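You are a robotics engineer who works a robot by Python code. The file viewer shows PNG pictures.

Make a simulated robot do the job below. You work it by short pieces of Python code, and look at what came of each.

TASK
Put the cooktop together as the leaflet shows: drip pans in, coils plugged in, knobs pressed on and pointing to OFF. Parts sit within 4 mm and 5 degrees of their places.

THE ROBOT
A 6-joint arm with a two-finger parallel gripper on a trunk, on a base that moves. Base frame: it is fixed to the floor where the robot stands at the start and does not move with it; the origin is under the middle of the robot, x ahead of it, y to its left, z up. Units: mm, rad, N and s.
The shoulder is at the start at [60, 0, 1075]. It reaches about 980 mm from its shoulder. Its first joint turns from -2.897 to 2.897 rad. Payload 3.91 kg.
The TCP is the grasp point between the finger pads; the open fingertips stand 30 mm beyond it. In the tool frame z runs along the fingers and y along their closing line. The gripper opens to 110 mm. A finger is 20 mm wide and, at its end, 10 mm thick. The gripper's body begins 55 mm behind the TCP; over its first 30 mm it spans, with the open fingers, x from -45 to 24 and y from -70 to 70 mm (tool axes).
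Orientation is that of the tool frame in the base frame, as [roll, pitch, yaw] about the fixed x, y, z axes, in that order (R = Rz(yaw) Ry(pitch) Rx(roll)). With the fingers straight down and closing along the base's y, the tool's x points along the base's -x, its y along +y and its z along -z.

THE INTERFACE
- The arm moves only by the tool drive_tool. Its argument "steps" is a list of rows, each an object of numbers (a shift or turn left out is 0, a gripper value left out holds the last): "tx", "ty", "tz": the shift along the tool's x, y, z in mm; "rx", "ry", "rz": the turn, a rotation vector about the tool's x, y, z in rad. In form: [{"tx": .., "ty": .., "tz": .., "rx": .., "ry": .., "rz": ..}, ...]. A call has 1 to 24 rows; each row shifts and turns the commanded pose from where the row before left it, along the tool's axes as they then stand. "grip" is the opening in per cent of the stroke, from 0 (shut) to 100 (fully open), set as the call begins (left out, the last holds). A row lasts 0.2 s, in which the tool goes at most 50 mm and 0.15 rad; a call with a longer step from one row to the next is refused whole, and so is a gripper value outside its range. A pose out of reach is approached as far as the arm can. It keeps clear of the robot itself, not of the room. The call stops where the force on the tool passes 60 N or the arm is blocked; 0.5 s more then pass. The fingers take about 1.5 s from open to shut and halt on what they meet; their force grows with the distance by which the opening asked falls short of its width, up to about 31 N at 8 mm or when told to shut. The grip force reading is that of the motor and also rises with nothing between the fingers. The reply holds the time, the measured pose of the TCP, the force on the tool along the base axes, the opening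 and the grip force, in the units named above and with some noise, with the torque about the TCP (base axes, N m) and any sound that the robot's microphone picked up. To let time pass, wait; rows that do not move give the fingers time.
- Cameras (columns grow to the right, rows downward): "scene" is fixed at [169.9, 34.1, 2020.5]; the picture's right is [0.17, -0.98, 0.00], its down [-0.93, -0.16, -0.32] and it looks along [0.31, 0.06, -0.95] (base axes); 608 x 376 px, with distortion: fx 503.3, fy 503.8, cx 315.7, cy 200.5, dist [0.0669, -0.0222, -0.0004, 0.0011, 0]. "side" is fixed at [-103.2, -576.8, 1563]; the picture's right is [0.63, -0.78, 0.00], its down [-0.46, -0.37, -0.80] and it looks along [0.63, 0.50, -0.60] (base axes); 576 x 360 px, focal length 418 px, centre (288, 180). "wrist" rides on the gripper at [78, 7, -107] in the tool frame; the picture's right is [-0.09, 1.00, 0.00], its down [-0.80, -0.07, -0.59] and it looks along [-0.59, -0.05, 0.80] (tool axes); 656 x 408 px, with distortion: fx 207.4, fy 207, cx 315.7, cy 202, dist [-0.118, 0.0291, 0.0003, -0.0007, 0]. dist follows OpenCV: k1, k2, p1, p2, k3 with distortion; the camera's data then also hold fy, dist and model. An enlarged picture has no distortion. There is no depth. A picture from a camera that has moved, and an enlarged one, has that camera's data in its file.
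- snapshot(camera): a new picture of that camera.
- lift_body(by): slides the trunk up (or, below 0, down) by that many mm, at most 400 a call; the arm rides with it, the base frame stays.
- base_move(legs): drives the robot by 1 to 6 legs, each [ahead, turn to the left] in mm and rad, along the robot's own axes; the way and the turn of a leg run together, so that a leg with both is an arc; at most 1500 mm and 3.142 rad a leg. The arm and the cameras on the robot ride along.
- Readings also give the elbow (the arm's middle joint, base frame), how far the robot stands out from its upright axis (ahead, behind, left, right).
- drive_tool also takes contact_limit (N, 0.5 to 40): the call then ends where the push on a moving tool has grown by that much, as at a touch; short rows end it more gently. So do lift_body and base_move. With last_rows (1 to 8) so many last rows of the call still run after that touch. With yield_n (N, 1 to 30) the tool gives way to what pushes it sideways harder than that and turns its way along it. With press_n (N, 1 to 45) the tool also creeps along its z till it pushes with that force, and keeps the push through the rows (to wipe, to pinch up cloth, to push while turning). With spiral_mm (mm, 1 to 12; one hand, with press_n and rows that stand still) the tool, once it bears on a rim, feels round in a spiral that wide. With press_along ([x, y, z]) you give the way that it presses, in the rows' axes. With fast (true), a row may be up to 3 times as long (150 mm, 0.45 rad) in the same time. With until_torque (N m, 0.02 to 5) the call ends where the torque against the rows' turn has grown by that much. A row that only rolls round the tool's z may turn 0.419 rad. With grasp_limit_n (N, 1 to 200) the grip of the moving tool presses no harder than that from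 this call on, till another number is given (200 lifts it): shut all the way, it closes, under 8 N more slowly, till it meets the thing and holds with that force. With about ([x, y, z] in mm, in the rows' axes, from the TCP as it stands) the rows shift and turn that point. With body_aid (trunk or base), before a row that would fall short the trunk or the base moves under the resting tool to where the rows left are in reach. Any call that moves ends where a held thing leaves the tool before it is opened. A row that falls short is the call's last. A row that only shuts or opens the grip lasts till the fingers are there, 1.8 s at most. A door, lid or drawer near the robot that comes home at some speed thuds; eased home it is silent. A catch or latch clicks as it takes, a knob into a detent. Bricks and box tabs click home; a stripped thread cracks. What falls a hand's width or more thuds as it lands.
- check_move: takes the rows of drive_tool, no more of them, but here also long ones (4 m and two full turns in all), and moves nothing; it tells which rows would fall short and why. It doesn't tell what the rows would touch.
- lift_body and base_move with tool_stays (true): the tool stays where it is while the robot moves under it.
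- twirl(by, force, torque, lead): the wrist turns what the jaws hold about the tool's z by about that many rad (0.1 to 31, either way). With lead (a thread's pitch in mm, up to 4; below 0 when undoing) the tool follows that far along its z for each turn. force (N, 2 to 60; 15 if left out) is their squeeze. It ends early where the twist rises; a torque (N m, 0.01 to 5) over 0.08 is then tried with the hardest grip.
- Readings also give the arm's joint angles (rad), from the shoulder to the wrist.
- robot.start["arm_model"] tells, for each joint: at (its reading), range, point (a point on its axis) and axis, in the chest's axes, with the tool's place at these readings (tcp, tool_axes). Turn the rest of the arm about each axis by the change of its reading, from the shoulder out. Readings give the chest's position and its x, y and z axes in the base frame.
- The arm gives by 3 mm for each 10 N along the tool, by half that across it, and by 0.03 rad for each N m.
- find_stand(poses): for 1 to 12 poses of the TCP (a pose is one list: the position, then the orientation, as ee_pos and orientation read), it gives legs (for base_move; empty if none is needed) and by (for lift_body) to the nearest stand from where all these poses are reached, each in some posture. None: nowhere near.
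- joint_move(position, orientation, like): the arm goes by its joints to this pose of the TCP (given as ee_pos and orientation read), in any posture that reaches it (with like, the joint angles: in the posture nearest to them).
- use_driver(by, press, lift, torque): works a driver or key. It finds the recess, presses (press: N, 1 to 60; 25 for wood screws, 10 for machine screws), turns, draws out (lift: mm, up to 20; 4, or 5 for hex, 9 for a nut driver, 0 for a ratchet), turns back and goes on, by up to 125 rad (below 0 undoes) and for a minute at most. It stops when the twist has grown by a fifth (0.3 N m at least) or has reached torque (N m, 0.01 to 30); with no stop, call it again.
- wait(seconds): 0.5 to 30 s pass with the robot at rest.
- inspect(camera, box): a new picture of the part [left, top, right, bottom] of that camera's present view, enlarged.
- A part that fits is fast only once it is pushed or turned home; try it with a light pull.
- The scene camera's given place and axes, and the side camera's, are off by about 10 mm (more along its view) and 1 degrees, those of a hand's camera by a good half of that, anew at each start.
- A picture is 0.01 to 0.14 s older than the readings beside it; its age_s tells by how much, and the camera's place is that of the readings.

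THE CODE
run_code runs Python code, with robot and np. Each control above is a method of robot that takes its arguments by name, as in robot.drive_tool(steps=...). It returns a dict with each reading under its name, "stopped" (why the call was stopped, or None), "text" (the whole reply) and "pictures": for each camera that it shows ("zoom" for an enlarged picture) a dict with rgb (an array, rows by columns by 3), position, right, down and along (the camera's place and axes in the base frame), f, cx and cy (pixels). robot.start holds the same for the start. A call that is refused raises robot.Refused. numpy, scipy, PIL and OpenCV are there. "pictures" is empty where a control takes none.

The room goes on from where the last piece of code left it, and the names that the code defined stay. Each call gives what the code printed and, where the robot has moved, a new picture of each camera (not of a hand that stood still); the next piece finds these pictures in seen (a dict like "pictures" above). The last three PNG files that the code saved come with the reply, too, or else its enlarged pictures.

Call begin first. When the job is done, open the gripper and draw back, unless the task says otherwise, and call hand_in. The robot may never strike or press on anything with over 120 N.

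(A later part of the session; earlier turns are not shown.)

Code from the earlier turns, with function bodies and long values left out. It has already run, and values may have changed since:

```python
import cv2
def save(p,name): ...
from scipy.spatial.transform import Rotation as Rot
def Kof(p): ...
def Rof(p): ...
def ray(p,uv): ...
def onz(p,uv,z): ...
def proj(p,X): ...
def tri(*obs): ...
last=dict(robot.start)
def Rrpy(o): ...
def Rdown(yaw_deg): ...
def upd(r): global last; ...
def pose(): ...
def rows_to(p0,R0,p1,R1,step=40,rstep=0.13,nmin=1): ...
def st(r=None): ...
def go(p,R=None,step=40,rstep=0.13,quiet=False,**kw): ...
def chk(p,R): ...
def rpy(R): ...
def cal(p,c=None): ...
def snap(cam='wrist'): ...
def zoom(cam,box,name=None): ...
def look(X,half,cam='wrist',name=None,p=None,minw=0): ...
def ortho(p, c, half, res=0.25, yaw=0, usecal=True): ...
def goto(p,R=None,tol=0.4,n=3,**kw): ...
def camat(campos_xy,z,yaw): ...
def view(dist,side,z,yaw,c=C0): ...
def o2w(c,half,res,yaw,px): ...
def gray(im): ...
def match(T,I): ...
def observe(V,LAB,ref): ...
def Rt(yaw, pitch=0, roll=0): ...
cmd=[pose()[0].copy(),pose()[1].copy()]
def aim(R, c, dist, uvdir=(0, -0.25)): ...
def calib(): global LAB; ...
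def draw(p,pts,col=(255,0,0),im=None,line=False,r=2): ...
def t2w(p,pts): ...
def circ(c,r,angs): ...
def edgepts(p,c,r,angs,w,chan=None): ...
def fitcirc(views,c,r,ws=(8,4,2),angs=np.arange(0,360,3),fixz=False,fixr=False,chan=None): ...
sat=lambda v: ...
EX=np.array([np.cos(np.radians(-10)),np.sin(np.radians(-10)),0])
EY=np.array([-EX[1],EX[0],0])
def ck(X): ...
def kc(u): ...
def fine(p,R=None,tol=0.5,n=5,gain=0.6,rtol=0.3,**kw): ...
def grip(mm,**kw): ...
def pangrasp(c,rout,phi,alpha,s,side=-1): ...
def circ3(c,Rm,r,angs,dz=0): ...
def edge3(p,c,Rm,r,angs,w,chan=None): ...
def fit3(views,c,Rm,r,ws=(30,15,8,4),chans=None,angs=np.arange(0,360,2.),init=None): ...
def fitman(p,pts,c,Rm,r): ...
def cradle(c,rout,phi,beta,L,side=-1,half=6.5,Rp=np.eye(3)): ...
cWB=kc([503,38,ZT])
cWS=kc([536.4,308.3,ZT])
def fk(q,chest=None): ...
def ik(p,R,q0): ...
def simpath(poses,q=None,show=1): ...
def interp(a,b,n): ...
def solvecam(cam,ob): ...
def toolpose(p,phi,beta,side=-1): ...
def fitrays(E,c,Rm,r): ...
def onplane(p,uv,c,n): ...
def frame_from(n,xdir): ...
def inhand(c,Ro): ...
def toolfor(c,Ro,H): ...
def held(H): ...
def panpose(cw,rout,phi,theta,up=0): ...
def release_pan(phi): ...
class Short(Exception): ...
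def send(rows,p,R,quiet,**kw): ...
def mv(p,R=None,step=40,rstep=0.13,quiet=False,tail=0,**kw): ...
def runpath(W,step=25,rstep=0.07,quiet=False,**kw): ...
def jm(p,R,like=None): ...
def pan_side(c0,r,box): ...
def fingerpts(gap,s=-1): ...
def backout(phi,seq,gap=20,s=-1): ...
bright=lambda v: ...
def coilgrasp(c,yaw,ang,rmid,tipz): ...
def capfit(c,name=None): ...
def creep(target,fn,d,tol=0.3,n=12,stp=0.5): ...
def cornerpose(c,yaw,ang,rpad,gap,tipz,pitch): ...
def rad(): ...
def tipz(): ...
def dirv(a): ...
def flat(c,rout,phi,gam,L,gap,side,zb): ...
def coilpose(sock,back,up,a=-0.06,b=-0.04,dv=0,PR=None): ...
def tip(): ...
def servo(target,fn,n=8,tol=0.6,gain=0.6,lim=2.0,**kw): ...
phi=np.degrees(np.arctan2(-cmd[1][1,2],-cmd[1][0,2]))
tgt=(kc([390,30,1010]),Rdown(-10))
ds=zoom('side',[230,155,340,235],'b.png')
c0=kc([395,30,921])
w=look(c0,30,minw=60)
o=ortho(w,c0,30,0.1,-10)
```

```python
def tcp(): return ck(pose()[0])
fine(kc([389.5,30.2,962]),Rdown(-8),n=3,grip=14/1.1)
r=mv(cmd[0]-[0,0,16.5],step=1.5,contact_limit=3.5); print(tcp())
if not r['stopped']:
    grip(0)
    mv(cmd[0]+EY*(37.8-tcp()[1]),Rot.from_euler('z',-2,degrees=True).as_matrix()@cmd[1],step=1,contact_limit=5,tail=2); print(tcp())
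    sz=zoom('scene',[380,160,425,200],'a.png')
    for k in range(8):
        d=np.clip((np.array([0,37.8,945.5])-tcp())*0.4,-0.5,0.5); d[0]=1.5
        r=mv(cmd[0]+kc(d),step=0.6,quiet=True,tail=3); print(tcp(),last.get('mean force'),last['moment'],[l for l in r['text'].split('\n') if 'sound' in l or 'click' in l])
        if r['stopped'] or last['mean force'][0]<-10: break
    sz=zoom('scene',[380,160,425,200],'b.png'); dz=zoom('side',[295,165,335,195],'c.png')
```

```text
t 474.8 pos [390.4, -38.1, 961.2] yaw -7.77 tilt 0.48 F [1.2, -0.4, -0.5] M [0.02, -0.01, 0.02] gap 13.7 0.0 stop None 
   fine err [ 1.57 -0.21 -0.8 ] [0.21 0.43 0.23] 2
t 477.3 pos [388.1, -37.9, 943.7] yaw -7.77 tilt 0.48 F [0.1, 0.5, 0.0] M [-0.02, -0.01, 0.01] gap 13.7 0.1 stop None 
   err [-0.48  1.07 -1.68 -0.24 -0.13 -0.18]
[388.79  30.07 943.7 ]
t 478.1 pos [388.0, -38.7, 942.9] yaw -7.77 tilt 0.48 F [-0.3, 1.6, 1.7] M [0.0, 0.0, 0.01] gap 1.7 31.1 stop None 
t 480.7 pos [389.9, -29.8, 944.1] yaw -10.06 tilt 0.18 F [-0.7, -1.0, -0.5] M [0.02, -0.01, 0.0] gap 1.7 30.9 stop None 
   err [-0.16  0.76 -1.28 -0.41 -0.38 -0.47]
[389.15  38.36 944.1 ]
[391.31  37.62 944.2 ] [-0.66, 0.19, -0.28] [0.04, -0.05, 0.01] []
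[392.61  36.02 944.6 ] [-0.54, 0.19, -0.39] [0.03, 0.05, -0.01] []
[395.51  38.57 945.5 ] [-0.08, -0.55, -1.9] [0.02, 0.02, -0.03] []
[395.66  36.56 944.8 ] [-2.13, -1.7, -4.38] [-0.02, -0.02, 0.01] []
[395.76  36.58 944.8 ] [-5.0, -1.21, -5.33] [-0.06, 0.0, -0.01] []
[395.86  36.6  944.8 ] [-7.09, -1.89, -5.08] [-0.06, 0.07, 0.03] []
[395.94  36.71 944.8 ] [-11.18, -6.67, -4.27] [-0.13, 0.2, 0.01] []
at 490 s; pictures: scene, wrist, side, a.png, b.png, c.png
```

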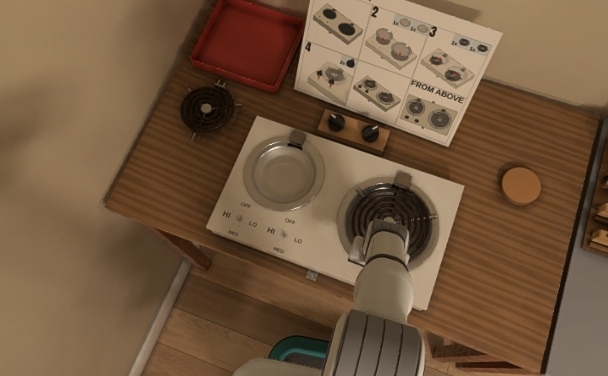

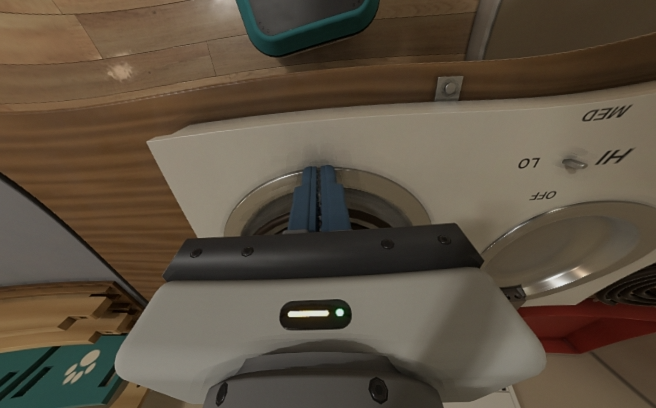

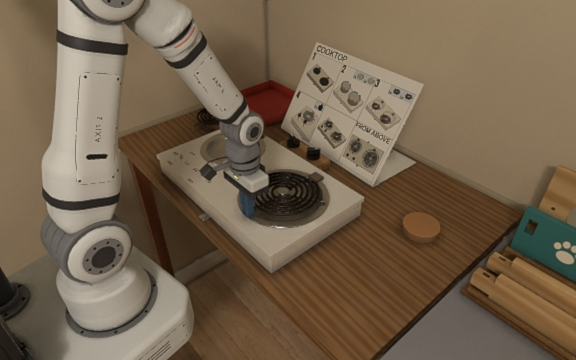

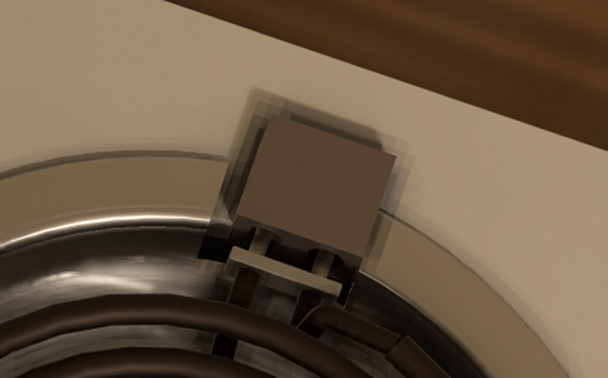

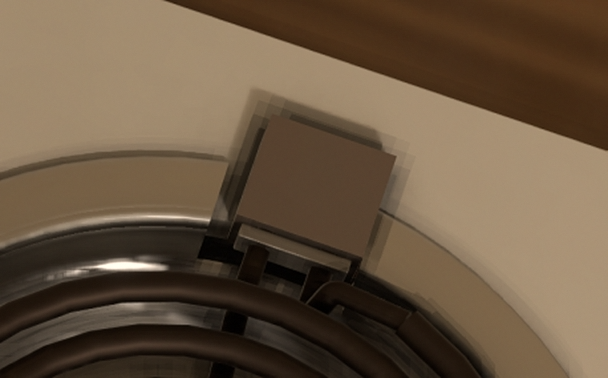

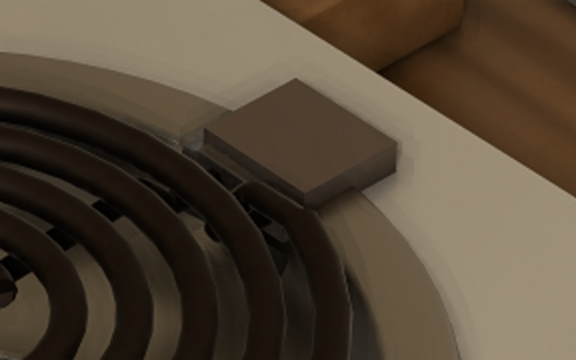

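```python
def Fck(): return ck(np.array(last.get('mean force',last['force'])))
print(last['text'])
for k in range(12):
    F=Fck(); d=np.array([-1.0,np.clip(F[1]*0.12,-1,1),np.clip(F[2]*0.15,-1,1)])
    r=mv(cmd[0]+kc(d),step=0.8,quiet=True,tail=3); print(tcp(),Fck())
    if Fck()[0]>3.5 or tcp()[0]<393.5: break
sz=zoom('scene',[380,160,425,200],'b.png')
```

```text
time_s: 489.8
ee_pos: [396.3, -32.6, 944.8]
orientation: [-3.138, -0.015, 2.97]
force: [-10.6, -6.6, -3.8]
mean force: [-11.18, -6.67, -4.27]
moment: [-0.13, 0.2, 0.01]
finger_gap: 1.7
finger_force: 30.9
joint angles: [0.089, 0.236, 0.0, 2.402, -0.01, 0.522, 0.093]
elbow: [191.0, -13.8, 1454.7]
joints allow a turn about the tool's z of: [2.793, -2.967]
trunk travel left (down, up): [-500.0, 110.0]
robot x, y, heading: [0.7, -1.3, 0.001]
stands out: [449.0, 260.0, 263.0, 263.0]
chest position: [-0.3, -0.6, 1075.4]
chest axes: [[1.0, 0.0, 0.0008], [0.0, 1.0, 0.0006], [-0.0008, -0.0006, 1.0]]
[395.7   37.48 944.5 ] [-8.45 -4.91 -3.8 ]
[395.72  37.38 944.5 ] [-6.52 -3.66 -5.03]
[395.72  37.38 944.5 ] [-6.29 -3.12 -1.6 ]
[395.72  37.38 944.5 ] [-2.33 -1.27 -2.84]
[395.6   37.47 944.5 ] [ 1.05 -3.28 -2.72]
[395.44  37.23 944.5 ] [ 4.04  2.74 -0.45]
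at 496 s; pictures: scene, wrist, side, b.png
```

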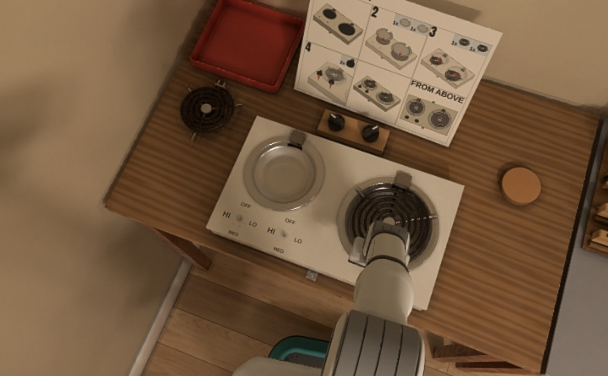

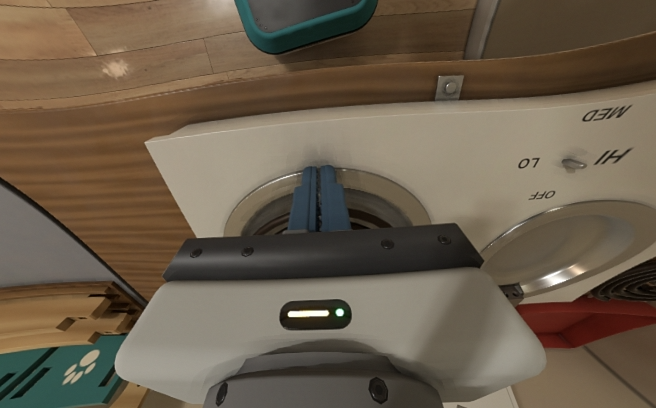

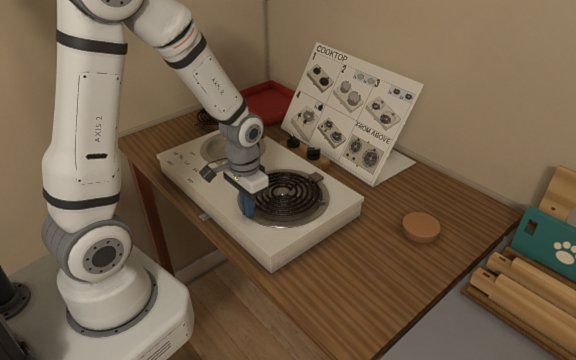

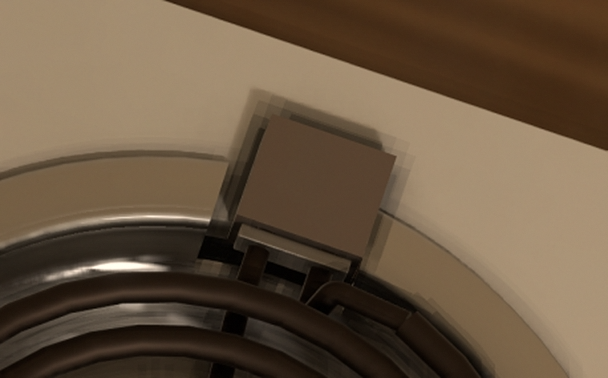

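```python
mv(cmd[0]+kc([1.0,0.3,0]),step=1,quiet=True,tail=3); print(Fck())
grip(14); mv(cmd[0]+kc([-3,0,10]),step=3,contact_limit=5); mv(cmd[0]+[0,0,60],step=15)
mv(kc([450,480,1030]),Rdown(-10)); upd(robot.wait(seconds=0.5))
ss=zoom('scene',[335,160,450,280],'a.png'); ds=zoom('side',[230,155,340,235],'b.png'); sc=zoom('scene',[165,70,255,145],'c.png')
```

```text
[0.41 0.96 3.08]
t 498.5 pos [395.5, -33.5, 942.8] yaw -9.77 tilt 0.17 F [0.4, 0.0, 2.6] M [0.01, -0.04, 0.02] gap 13.9 0.1 stop None 
t 499.8 pos [391.7, -32.6, 951.7] yaw -9.89 tilt 0.17 F [-0.3, -0.6, -0.3] M [-0.01, 0.0, -0.01] gap 14.0 0.1 stop None 
   err [-0.62 -0.48 -2.84 -0.47 -0.37 -0.3 ]
t 501.0 pos [392.0, -31.3, 1012.5] yaw -9.77 tilt 0.17 F [0.0, 0.1, -1.3] M [0.01, 0.04, -0.03] gap 14.0 0.1 stop None 
   err [-0.32  0.82 -2.04 -0.47 -0.37 -0.18]
t 503.9 pos [528.8, 394.9, 1029.4] yaw -10.40 tilt 0.45 F [-0.8, 0.2, 0.2] M [0.0, 0.0, 0.0] gap 14.0 0.2 stop None 
   err [ 2.29  0.33 -0.6  -0.45 -0.04 -0.4 ]
at 504 s; pictures: scene, wrist, side, a.png, b.png, c.png
```

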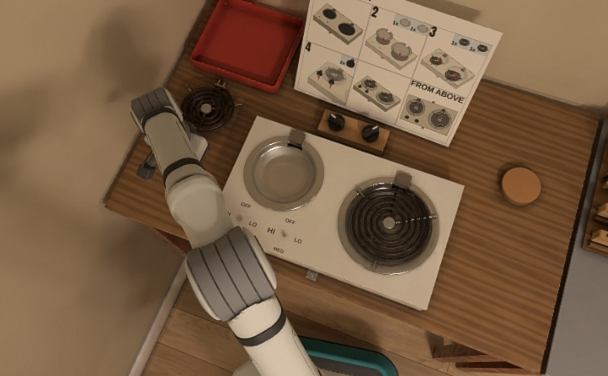

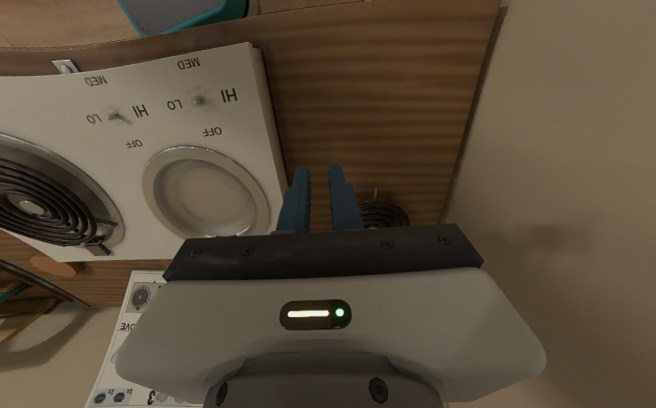

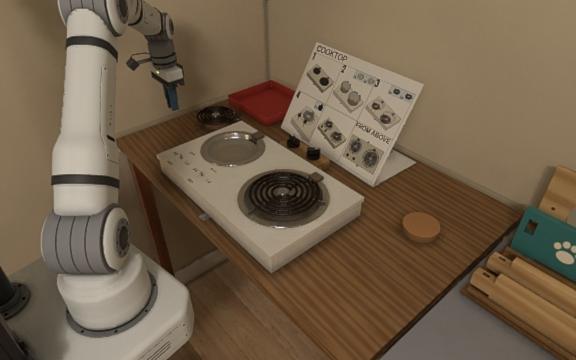

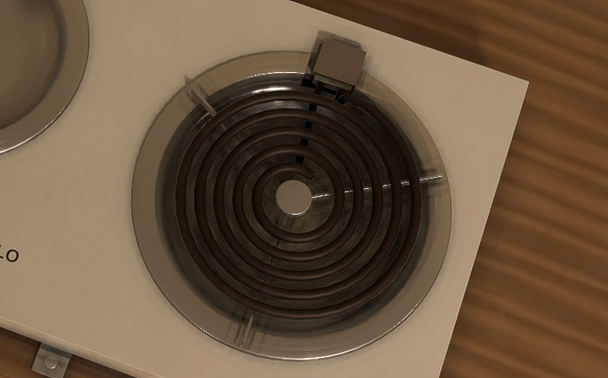

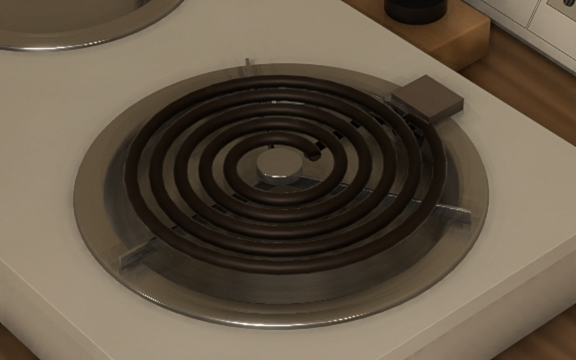

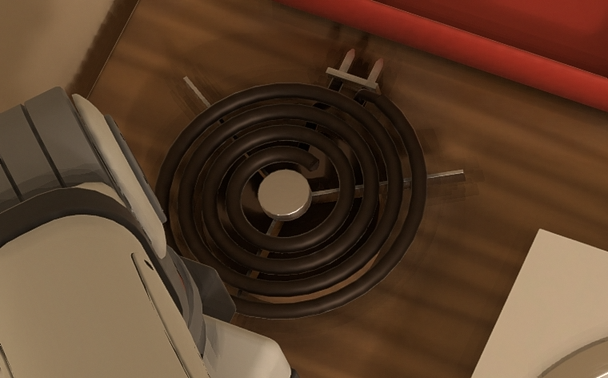

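```python
X,e=tri((cal(ss),(294,197)),(cal(ds),(280,162))); print('large hub',ck(X),e)
fit3([ss,ds],cWB+[0,0,1.5],np.eye(3),115,ws=(4,3),chans=[None]*2); print(cWB)
sd=zoom('side',[188,95,250,135],'a.png')
mv(kc([560,555,985]),Rt(-10,-10,0),grip=100); upd(robot.wait(seconds=0.5))
w1=look(kc([639,562,886]),95,name='b.png')
print(ck(onz(cal(sc),(285,193),886.5)))
```

```text
large hub [502.74  36.69 927.57] [0.1, 0.1]
c [502.52 -50.61 910.73] n [-0.01 -0.    1.  ] tilt 0.8 toward -167 359 mad 0.25
[501.96 -49.92 910.  ]
t 505.7 pos [651.1, 446.1, 980.9] yaw -10.12 tilt 10.04 F [-0.6, 0.2, 0.3] M [0.0, -0.03, 0.01] gap 94.2 1.3 stop None 
   err [ 3.23 -3.23 -4.1  -0.59  0.08 -0.22]
[635.22 557.62 886.5 ]
at 506 s; pictures: scene, wrist, side, a.png, b.png
```

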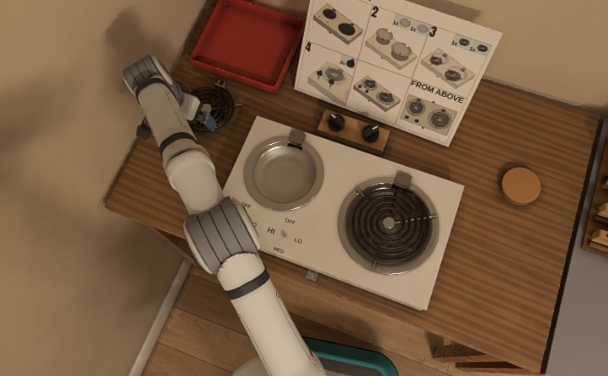

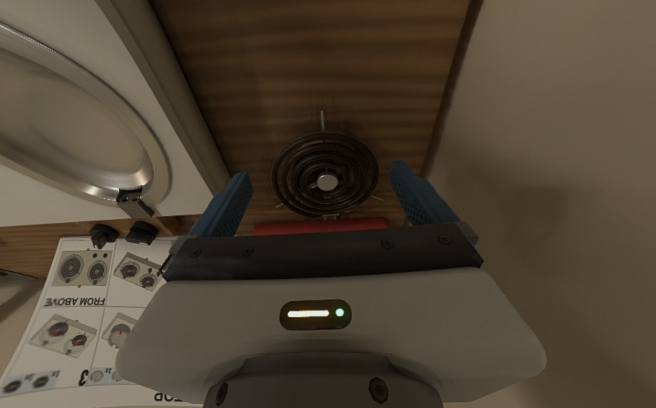

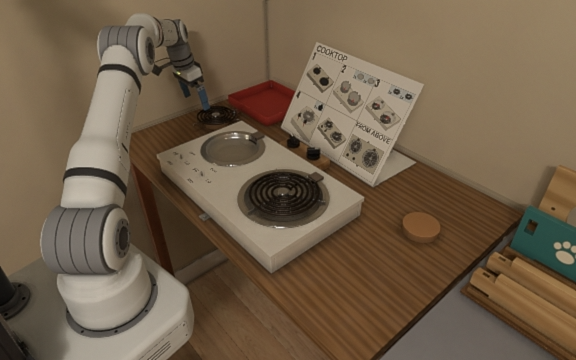

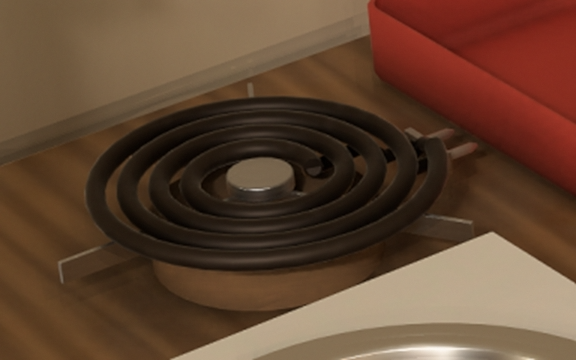

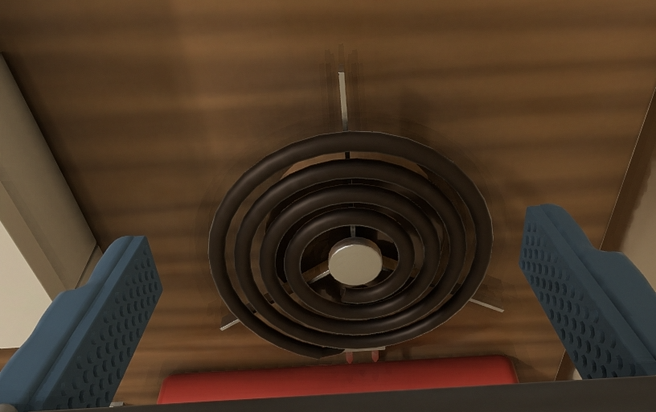

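```python
Q=[cal(w1),cal(sd),cal(sc)]; PTS={}
for k,v in {'cap':[(355,262),(260,174),(285,193)],'armF':[(341,73),(59,264),None],'armR':[(221,329),(472,221),(464,172)],'armL':[(503,311),(250,85),(185,77)],'prongL':[None,(455,132),(352,48)],'prongR':[None,(477,146),(380,59)]}.items():
    X,e=tri(*[(a,b) for a,b in zip(Q,v) if b]); PTS[k]=X; d=X-PTS['cap']; print(k,ck(X),e,'r %.1f ang %.1f'%(np.hypot(*d[:2]),np.degrees(np.arctan2(d[1],d[0]))))
print('tray',[ck(onz(cal(sc),u,850)) for u in[(300,12),(450,62),(600,108)]],[ck(onz(cal(sd),u,850)) for u in[(378,80),(570,185)]])
CS=onz(cal(w1),(355,262),885.5); print(ck(CS),ck(onz(cal(w1),(341,73),879)))
yS=-10
g=(CS-dirv(yS)*86.5+[0,0,16],Rdown(yS))
path=[g]+[(CS+(g[0]-CS)@Rot.from_euler('z',a_,degrees=True).as_matrix().T,Rdown(yS+a_)) for a_ in(25,50,75)]
q=simpath(path)
g=flat(CS,74,162,28,22,28,1,876.5)
q=simpath(interp((path[-1][0]+[-80,0,100],Rdown(65)),(g[0]+[-30,10,90],g[1]),8)+[g],q,show=2)
path=[flat(CS,74,162,11,22,8,1,910),flat(CS,74,162,8,22,8,1,990)]+[flat(CS*(1-t)+t*(cWS-EX*20),74,162-74*t,6,22,8,1,990) for t in (.25,.5,.75,1)]+[flat(cWS-EX*20,74,88,3,22,8,1,932)]
simpath(path,q)
for p_,R_ in path: print('wrist ck',ck(p_-R_[:,2]*205))
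```

```text
cap [636.36 558.48 883.33] [1.0, 0.7, 0.5] r 0.0 ang 0.0
armF [547.67 557.72 877.8 ] [0.4, 0.4] r 88.7 ang 170.5
armR [681.22 481.49 878.8 ] [0.4, 0.4, 0.3] r 89.1 ang -69.8
armL [681.65 636.77 877.1 ] [0.8, 0.3, 1.0] r 90.4 ang 49.9
prongL [734.82 570.99 863.15] [0.5, 0.5] r 99.2 ang -2.8
prongR [733.82 554.42 863.68] [0.6, 0.6] r 97.5 ang -12.4
tray [array([751.14, 611.7 , 850.  ]), array([751.46, 525.34, 850.  ]), array([753.95, 441.26, 850.  ])] [array([751.97, 652.45, 850.  ]), array([757.72, 524.63, 850.  ])]
[633.34 558.21 885.5 ] [547.6  557.65 879.  ]
0 [635. 455. 902.] [-38.  64.   0.  48.   0.  67.  48.] wrist [ 635.  455. 1107.] 
1 [637. 417. 902.] [-36.  60.   0.  57.   0.  63.  21.] wrist [ 637.  417. 1107.] 
2 [654. 384. 902.] [-33.  59.   0.  59.   0.  62.  -7.] wrist [ 654.  384. 1107.] 
3 [684. 361. 902.] [-30.  62.   0.  54.   0.  65. -35.] wrist [ 684.  361. 1107.] 
0 [606. 375. 999.] [-37.  43.   0.  74.  -8.  58. -25.] wrist [ 580.  385. 1202.] 
2 [610. 403. 994.] [-42.  44.   0.  77. -27.  51. -10.] wrist [ 534.  431. 1183.] 
4 [614. 431. 990.] [-48.  46.   0.  78. -49.  50.   9.] wrist [ 493.  474. 1150.] 
6 [618. 459. 985.] [-52.  51.   0.  77. -69.  55.  25.] wrist [ 460.  512. 1105.] 
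8 [650. 463. 893.] [-51.  63.   0.  71. -82.  57.  37.] wrist [478. 519. 989.] 
0 [644. 465. 915.] [-53.  66.   0.  72. -96.  69.  47.] wrist [452. 527. 955.] 
1 [643. 465. 995.] [-54.  59.   0.  75. -97.  71.  43.] wrist [ 450.  528. 1024.] 
2 [615. 432. 995.] [-55.  62.   0.  68. -85.  87.  40.] wrist [ 452.  553. 1016.] 
3 [595. 394. 995.] [-53.  65.   0.  61. -74. 101.  39.] wrist [ 478.  561. 1016.] 
4 [579. 349. 995.] [-50.  68.   0.  56. -65. 113.  41.] wrist [ 521.  544. 1016.] 
5 [565. 295. 995.] [-44.  68.   0.  55. -55. 123.  47.] wrist [ 572.  499. 1016.] BAD
6 [565. 296. 936.] [-44.  76.   0.  51. -55. 123.  49.] wrist [572. 500. 947.] BAD
wrist ck [353.76 597.5  954.57]
wrist ck [ 351.73  597.79 1023.6 ]
wrist ck [ 348.67  623.08 1016.24]
wrist ck [ 373.05  635.07 1016.24]
wrist ck [ 418.28  626.21 1016.24]
wrist ck [ 476.68  590.94 1016.24]
wrist ck [476.53 592.01 947.14]
at 506 s; pictures: none, as the robot has not moved
```

```python
CS=kc([636,558.2,886]); yS=-9.6
G=kc([547.6+1.3,557.7,902]); RG=Rdown(yS)
mv(G+[0,0,45],RG,grip=16/1.1,step=15,tail=3); fine(G+[0,0,20],RG,n=3)
w=look(G-[0,0,22],25,minw=60); o=ortho(w,[G[0],G[1],879],30,0.1,-10); cv2.drawMarker(o,(300,300),(255,0,0)); save(o,'a.png')
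r=mv(cmd[0]-[0,0,20],step=1.5,contact_limit=3.5); print(tcp())
zoom('side',[180,95,250,140],'b.png')
```

```text
t 507.6 pos [640.4, 451.7, 943.5] yaw -10.00 tilt 0.56 F [0.3, -0.6, -0.8] M [-0.01, -0.02, 0.03] gap 16.0 0.0 stop None 
   err [ 3.   -2.21 -3.5  -0.39 -0.4  -0.4 ]
t 510.3 pos [637.3, 453.8, 921.8] yaw -9.49 tilt 0.23 F [-0.1, -0.7, 0.2] M [0.01, 0.02, 0.03] gap 16.0 0.1 stop None 
   fine err [-0.1  -0.11 -0.2 ] [0.07 0.22 0.11] 2
t 513.5 pos [638.6, 454.4, 900.8] yaw -9.55 tilt 0.30 F [0.5, 0.5, 0.0] M [0.0, -0.01, -0.02] gap 16.0 0.1 stop None 
   err [ 2.87 -0.31 -4.74 -0.44 -0.35 -0.06]
[549.99 558.39 900.8 ]
at 514 s; pictures: scene, wrist, side, a.png, b.png
```

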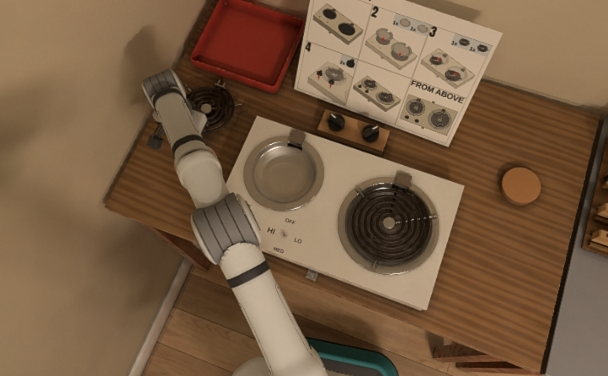

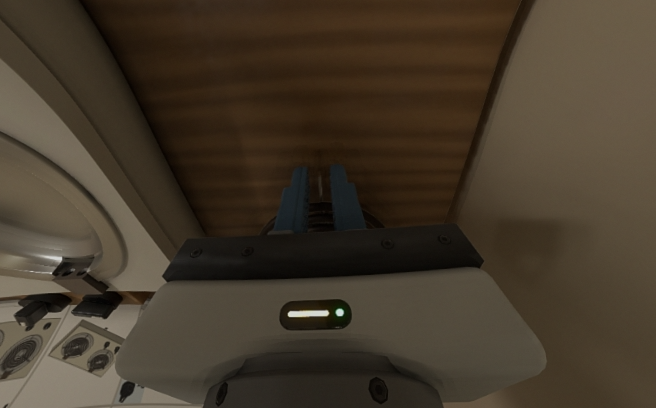

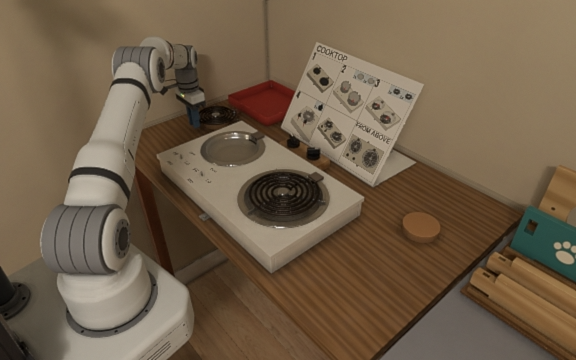

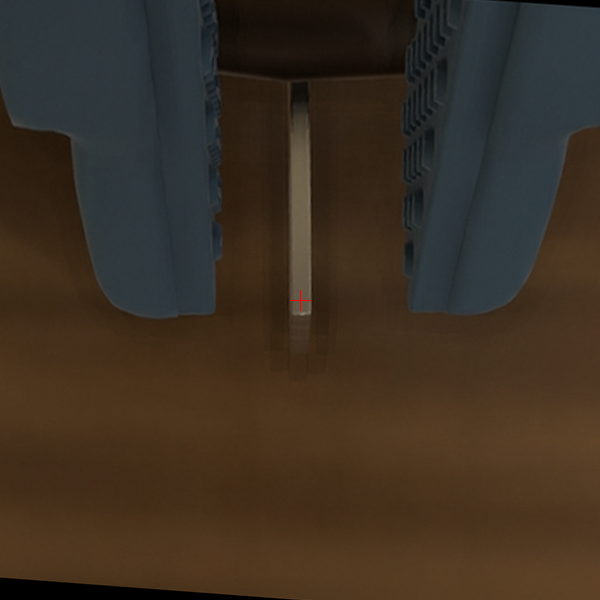

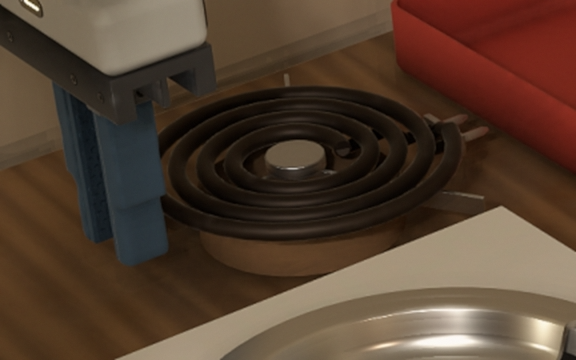

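```python
grip(0); mv(cmd[0]+[0,0,2.5],step=1.5,quiet=True)
P0=pose()[0]; off=cmd[0]-P0; R0=cmd[1].copy(); cc=np.array([CS[0],CS[1],0.])-EX*1.5
W=[]
for a_ in np.linspace(0,60,13)[1:]:
    Q=Rot.from_euler('z',a_,degrees=True).as_matrix(); W.append((cc+Q@(P0-cc)+off,Q@R0))
runpath(W,step=4,rstep=0.04,contact_limit=6)
mv(cmd[0]-[0,0,2.5],step=1.5); grip(14); mv(cmd[0]+[0,0,60],step=10)
mv([560,330,1030],Rdown(50)); upd(robot.wait(seconds=0.5))
r=robot.lift_body(by=105); upd(r); st(); cmd[0]=cmd[0]+[0,0,105]; print(r['text'])
sc=zoom('scene',[165,70,255,145],'a.png'); sd=zoom('side',[188,95,250,135],'b.png')
```

```text
t 514.3 pos [637.5, 454.3, 900.9] yaw -9.55 tilt 0.25 F [-0.8, 0.5, 0.0] M [-0.02, 0.0, 0.02] gap 1.6 31.2 stop None 
t 523.4 pos [669.1, 375.9, 904.0] yaw 50.34 tilt 0.39 F [-0.1, -1.0, -1.2] M [-0.15, 0.11, 0.01] gap 1.6 31.3 stop None 
   err [ 3.46 -1.29 -4.04 -0.04 -0.08 -0.17]
t 524.1 pos [669.1, 376.4, 901.6] yaw 50.45 tilt 0.12 F [0.5, 0.1, -1.0] M [0.01, 0.03, -0.01] gap 1.6 30.9 stop None 
   err [ 3.46 -0.79 -3.94 -0.13 -0.55 -0.06]
t 524.9 pos [668.8, 376.7, 901.0] yaw 50.45 tilt 0.29 F [0.2, 0.2, -1.4] M [-0.05, 0.01, -0.02] gap 13.4 0.0 stop None 
t 526.6 pos [668.2, 377.0, 962.7] yaw 50.45 tilt 0.27 F [-0.2, 0.5, 0.3] M [0.01, 0.01, 0.0] gap 13.4 0.1 stop None 
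   err [ 2.56 -0.19 -2.84 -0.07 -0.21 -0.06]
t 527.8 pos [563.4, 330.0, 1024.8] yaw 50.00 tilt 0.39 F [-0.4, -0.1, 0.1] M [-0.03, -0.01, -0.04] gap 13.4 0.1 stop None 
   err [ 3.4   0.   -5.2  -0.33 -0.22 -0.  ]
t 530.1 pos [564.5, 330.6, 1130.0] yaw 50.00 tilt 0.39 F [0.3, 0.3, -0.8] M [-0.01, -0.02, 0.0] gap 13.4 0.1 stop None 
time_s: 530.1
ee_pos: [564.5, 330.6, 1130.0]
orientation: [-3.137, -0.005, -2.269]
force: [0.3, 0.3, -0.8]
moment: [-0.01, -0.02, 0.0]
finger_gap: 13.4
finger_force: 0.1
joint angles: [-0.581, 0.618, 0.0, 1.47, -0.007, 1.056, -0.288]
elbow: [278.5, 143.1, 1481.1]
trunk travel left (down, up): [-605.0, 5.0]
robot x, y, heading: [0.7, -1.3, 0.001]
stands out: [623.0, 260.0, 386.0, 263.0]
chest position: [0.3, 0.4, 1179.1]
chest axes: [[1.0, 0.0, -0.0003], [0.0, 1.0, -0.0001], [0.0003, 0.0001, 1.0]]
at 530 s; pictures: scene, wrist, side, a.png, b.png
```

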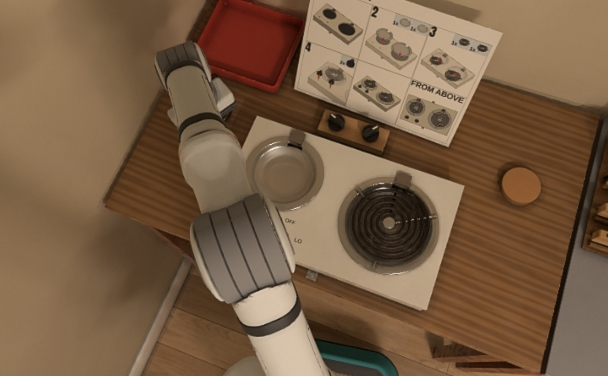

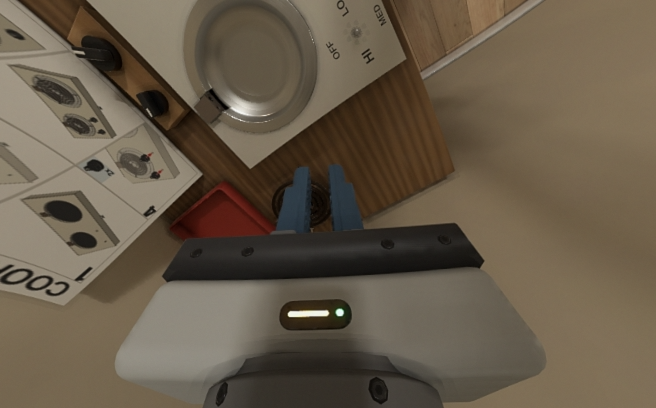

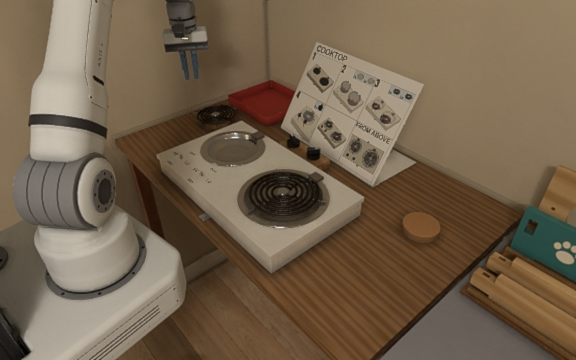

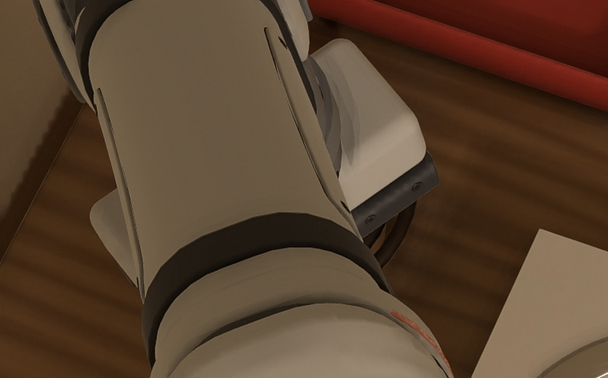

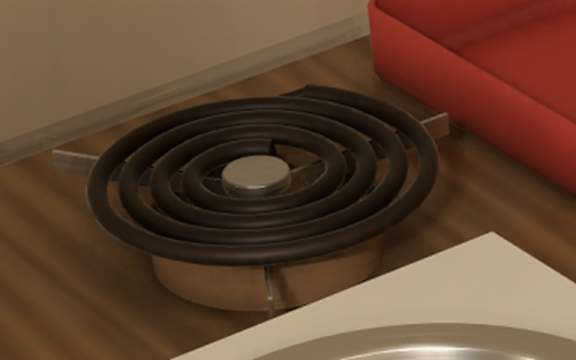

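```python
cmd[0],cmd[1]=pose()
c=onz(cal(sd),(256,172),883.3); print(ck(c)); CS=c.copy(); CS[2]=886
def flatS(c,phi,gam,gap,zb,rout=73,L=21): return flat(np.array(c)+dirv(phi-90)*13,rout,phi,gam,L,gap,1,zb)
G,RG=flatS(CS,165,28,28,876.5); pre=G-RG[:,2]*40
q=simpath(interp(pose(),(pre+[0,0,70],RG),8)+[(G,RG)],show=2)
def carryS():
    return [flatS(CS,165,8,8,985)]+[flatS(CS*(1-t)+t*(cWS-EX*20),165-60*t**1.5,6,8,985) for t in (.25,.5,.75,1)]
path=[flatS(CS,165,11,8,910)]+carryS()+[flatS(cWS-EX*10,105,3,8,932)]
simpath(path,q)
for p_,R_ in path: print('wrist ck',ck(p_-R_[:,2]*205),'rail corner',ck(p_+R_@[24,70,-55]))
mv(pre+[0,0,70],RG,step=20,rstep=0.06,grip=28/1.1); fine(pre,RG,step=10,n=3,contact_limit=5)
w=zoom('wrist',[190,40,400,235]); save(draw(w,circ([CS[0],CS[1],882.5],69,np.arange(0,361,3)),line=True),'a.png')
sc=zoom('scene',[160,70,260,160],'b.png')
```

```text
[637.05 561.39 883.3 ]
0 [ 572.  350. 1111.] [-37.  37.   0.  84.  -9.  55. -11.] wrist [ 547.  363. 1314.] 
2 [ 586.  388. 1074.] [-43.  42.   0.  84. -30.  48.   3.] wrist [ 511.  421. 1262.] 
4 [ 601.  426. 1037.] [-48.  49.   0.  82. -54.  47.  21.] wrist [ 480.  471. 1197.] 
6 [ 615.  464. 1000.] [-52.  58.   0.  77. -75.  52.  35.] wrist [ 456.  513. 1120.] 
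8 [656. 474. 893.] [-51.  76.   0.  63. -87.  54.  42.] wrist [482. 521. 989.] 
0 [650. 476. 916.] [ -53.   79.    0.   63. -100.   68.   51.] wrist [456. 528. 955.] 
1 [650. 476. 990.] [ -53.   71.    0.   69. -102.   70.   50.] wrist [ 454.  528. 1019.] 
2 [614. 428. 990.] [-54.  68.   0.  78. -98.  78.  56.] wrist [ 425.  506. 1011.] 
3 [585. 387. 990.] [-55.  68.   0.  78. -86.  85.  56.] wrist [ 421.  507. 1011.] 
4 [565. 345. 990.] [-53.  69.   0.  74. -73.  95.  55.] wrist [ 445.  509. 1011.] 
5 [554. 296. 990.] [-48.  72.   0.  68. -60. 106.  56.] wrist [ 501.  493. 1011.] 
6 [563. 295. 936.] [-48.  81.   0.  60. -62. 108.  55.] wrist [510. 492. 947.] 
wrist ck [356.96 598.95 954.76] rail corner [488.24 563.37 857.42]
wrist ck [ 354.91  599.13 1018.74] rail corner [491.09 563.12 928.55]
wrist ck [ 331.06  572.59 1011.35] rail corner [464.36 518.45 926.05]
wrist ck [ 326.41  572.58 1011.35] rail corner [443.08 488.39 926.05]
wrist ck [ 350.18  579.09 1011.35] rail corner [435.62 463.32 926.05]
wrist ck [ 407.56  572.46 1011.35] rail corner [445.76 433.75 926.05]
wrist ck [417.1  573.45 947.19] rail corner [457.11 430.87 869.44]
t 534.5 pos [621.1, 485.3, 983.1] yaw 74.92 tilt 62.03 F [-0.2, -0.4, 0.3] M [-0.01, 0.01, 0.02] gap 28.5 0.2 stop None 
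   err [-1.17  2.11  1.23  0.21 -0.09 -0.08]
t 539.3 pos [622.4, 482.6, 912.0] yaw 75.03 tilt 62.03 F [0.5, -0.7, 0.6] M [0.0, 0.0, -0.01] gap 28.5 0.1 stop None 
   fine err [ 0.13 -0.59  0.13] [ 0.1  -0.06  0.03] 2
at 539 s; pictures: scene, wrist, side, a.png, b.png
```

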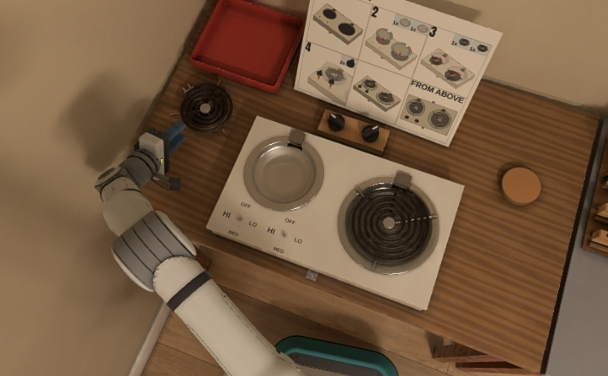

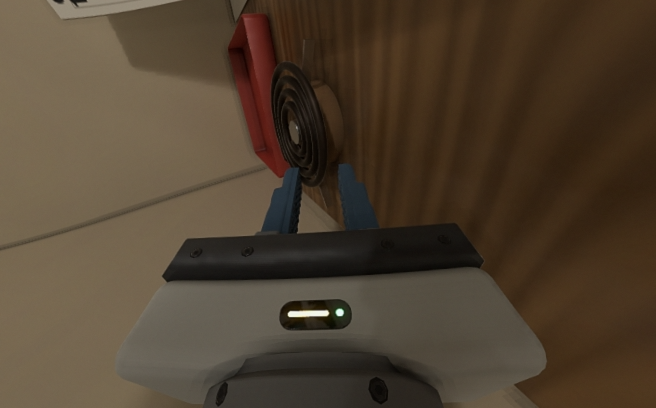

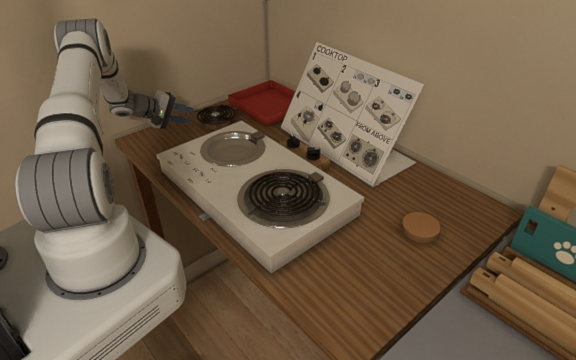

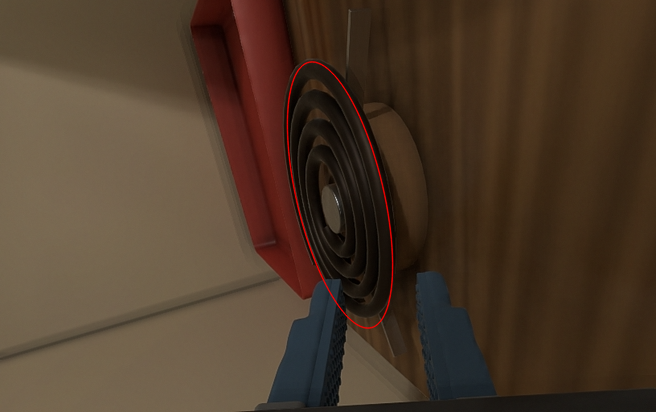

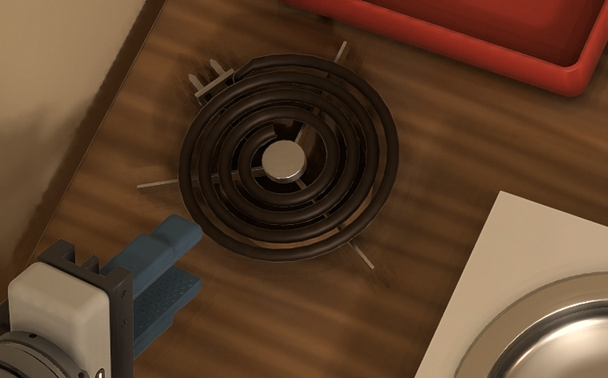

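```python
print(ck(onz(cal(sc),(283,160),884.5)))
off=cmd[0]-pose()[0]
r=mv(G+off,step=2,contact_limit=4); print(G)
zoom('wrist',[260,110,380,230],'a.png')
if not r['stopped']:
    mv(cmd[0]+[0,0,1.5],step=1.5,quiet=True); grip(0); upd(robot.wait(seconds=0.5)); st()
zoom('wrist',[260,110,380,230],'b.png'); sc=zoom('scene',[160,70,260,160],'c.png')
W=[]
for gam,lift in [(25,5),(22,10),(19,15),(16,21),(13,27),(11,32)]:
    tl=np.degrees(np.arctan(lift/118)); gap=8+21*np.tan(np.radians(max(0,gam-tl)))
    P,R=flatS(CS,165,gam,gap,878.5+lift,rout=73-118*(1-np.cos(np.radians(tl)))); W.append((P,R)); print(P,round(gap,1),'body low',(P+R@np.array([0,70,-55]))[2].round(1))
```

```text
[635.48 561.65 884.5 ]
t 543.8 pos [656.5, 474.5, 893.4] yaw 75.03 tilt 62.03 F [0.4, -0.9, -0.3] M [0.0, 0.0, -0.02] gap 28.5 0.0 stop None 
   err [ 1.31 -1.56  0.45  0.29 -0.16  0.1 ]
[656.39 474.05 893.09]
t 545.4 pos [656.4, 474.6, 899.1] yaw 74.92 tilt 63.52 F [0.2, -0.3, 6.1] M [-0.28, -0.71, -0.02] gap 17.0 31.0 stop None 
t 545.9 pos [656.4, 474.8, 899.2] yaw 74.80 tilt 63.75 F [1.1, -0.8, 6.6] M [-0.31, -0.76, 0.0] gap 16.9 31.3 stop None 
[653.35 474.86 894.88] 16.7 body low 854.7
[652.68 475.04 898.59] 14.5 body low 854.3
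[652.35 475.13 902.28] 12.4 body low 854.0
[652.47 475.1  906.87] 10.2 body low 854.7
[652.99 474.96 911.44] 8.0 body low 855.6
[653.89 474.72 916.14] 8.0 body low 857.9
at 546 s; pictures: scene, wrist, side, a.png, b.png, c.png
```

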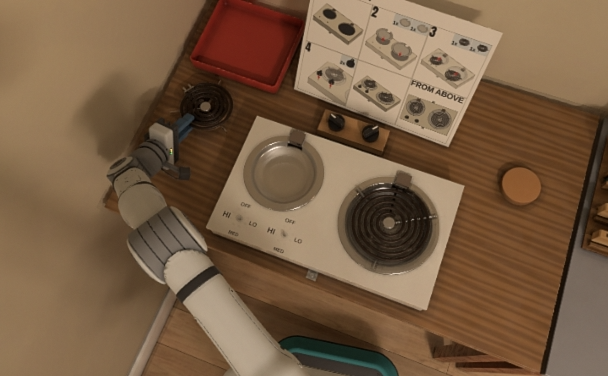

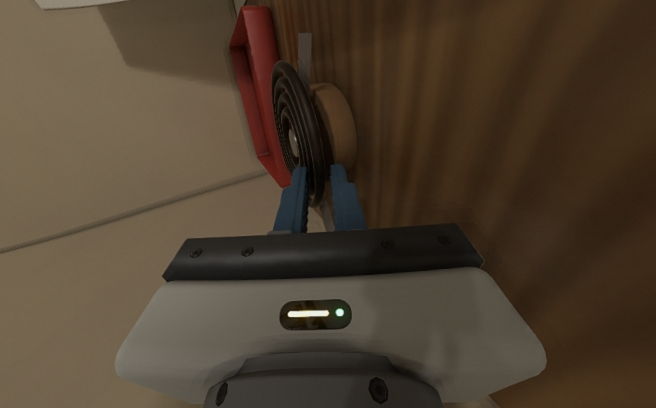

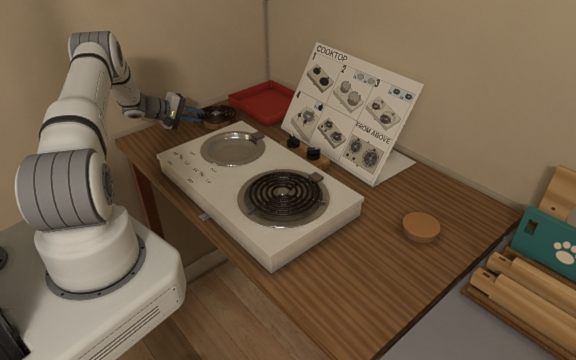

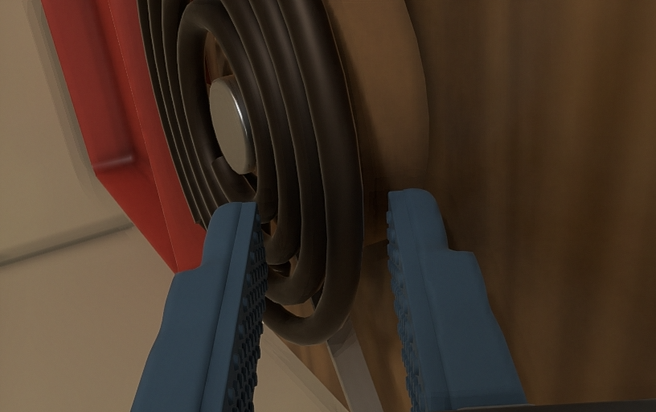

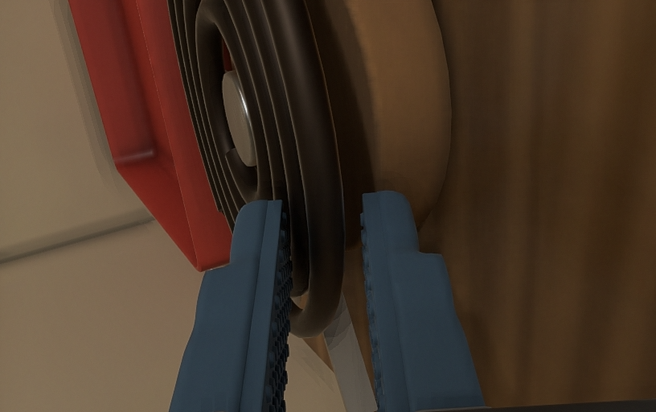

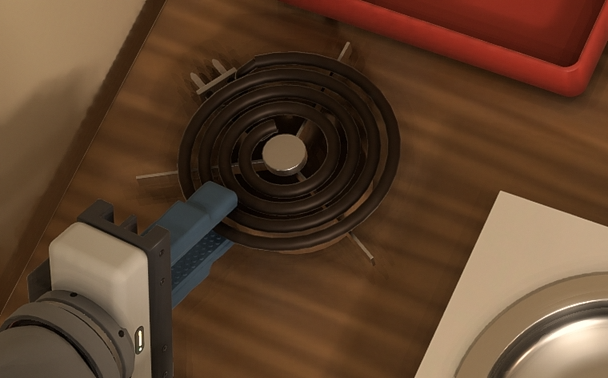

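```python
for P,R in W:
    r=mv(P+[1,1,4],R,step=2,rstep=0.02,contact_limit=12,quiet=True); st()
    if r['stopped']: break
mv(cmd[0]+[0,0,15],step=3); upd(robot.wait(seconds=2)); st(); print(last['mean force'])
a1=zoom('wrist',[220,20,420,235],'a.png'); sc=zoom('scene',[160,60,260,160],'c.png')
```

```text
t 546.8 pos [656.6, 474.2, 903.3] yaw 74.92 tilt 66.61 F [-0.1, -1.5, 5.4] M [-0.26, -0.7, 0.03] gap 13.9 30.7 stop None 
t 547.9 pos [656.6, 475.2, 907.6] yaw 75.09 tilt 69.53 F [0.9, -0.6, 5.1] M [-0.23, -0.66, 0.02] gap 11.2 31.2 stop None 
t 549.0 pos [656.0, 474.1, 908.0] yaw 74.98 tilt 72.57 F [1.1, 0.4, 4.6] M [-0.18, -0.6, 0.02] gap 9.6 31.1 stop None 
t 549.9 pos [657.1, 473.5, 913.3] yaw 74.86 tilt 74.98 F [2.6, -0.4, 3.4] M [-0.16, -0.48, -0.08] gap 7.4 31.3 stop None 
t 550.8 pos [654.7, 475.2, 915.0] yaw 74.86 tilt 76.70 F [0.1, -0.8, -2.5] M [0.08, 0.18, -0.03] gap 7.1 30.8 stop None 
t 551.9 pos [655.8, 475.0, 921.8] yaw 74.86 tilt 78.99 F [0.0, 0.7, -2.2] M [0.09, 0.19, -0.02] gap 7.1 30.7 stop None 
t 553.2 pos [657.5, 475.1, 935.1] yaw 74.86 tilt 78.99 F [0.4, -0.2, -3.0] M [0.05, 0.17, 0.0] gap 7.1 31.5 stop None 
   err [ 2.61 -0.62 -0.04  0.    0.01 -0.14]
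t 555.2 pos [657.4, 475.1, 934.9] yaw 74.86 tilt 78.99 F [0.2, -0.2, -2.2] M [0.1, 0.18, -0.03] gap 7.1 31.4 stop None 
[-0.06, 0.15, -2.1]
at 555 s; pictures: scene, wrist, side, a.png, c.png
```

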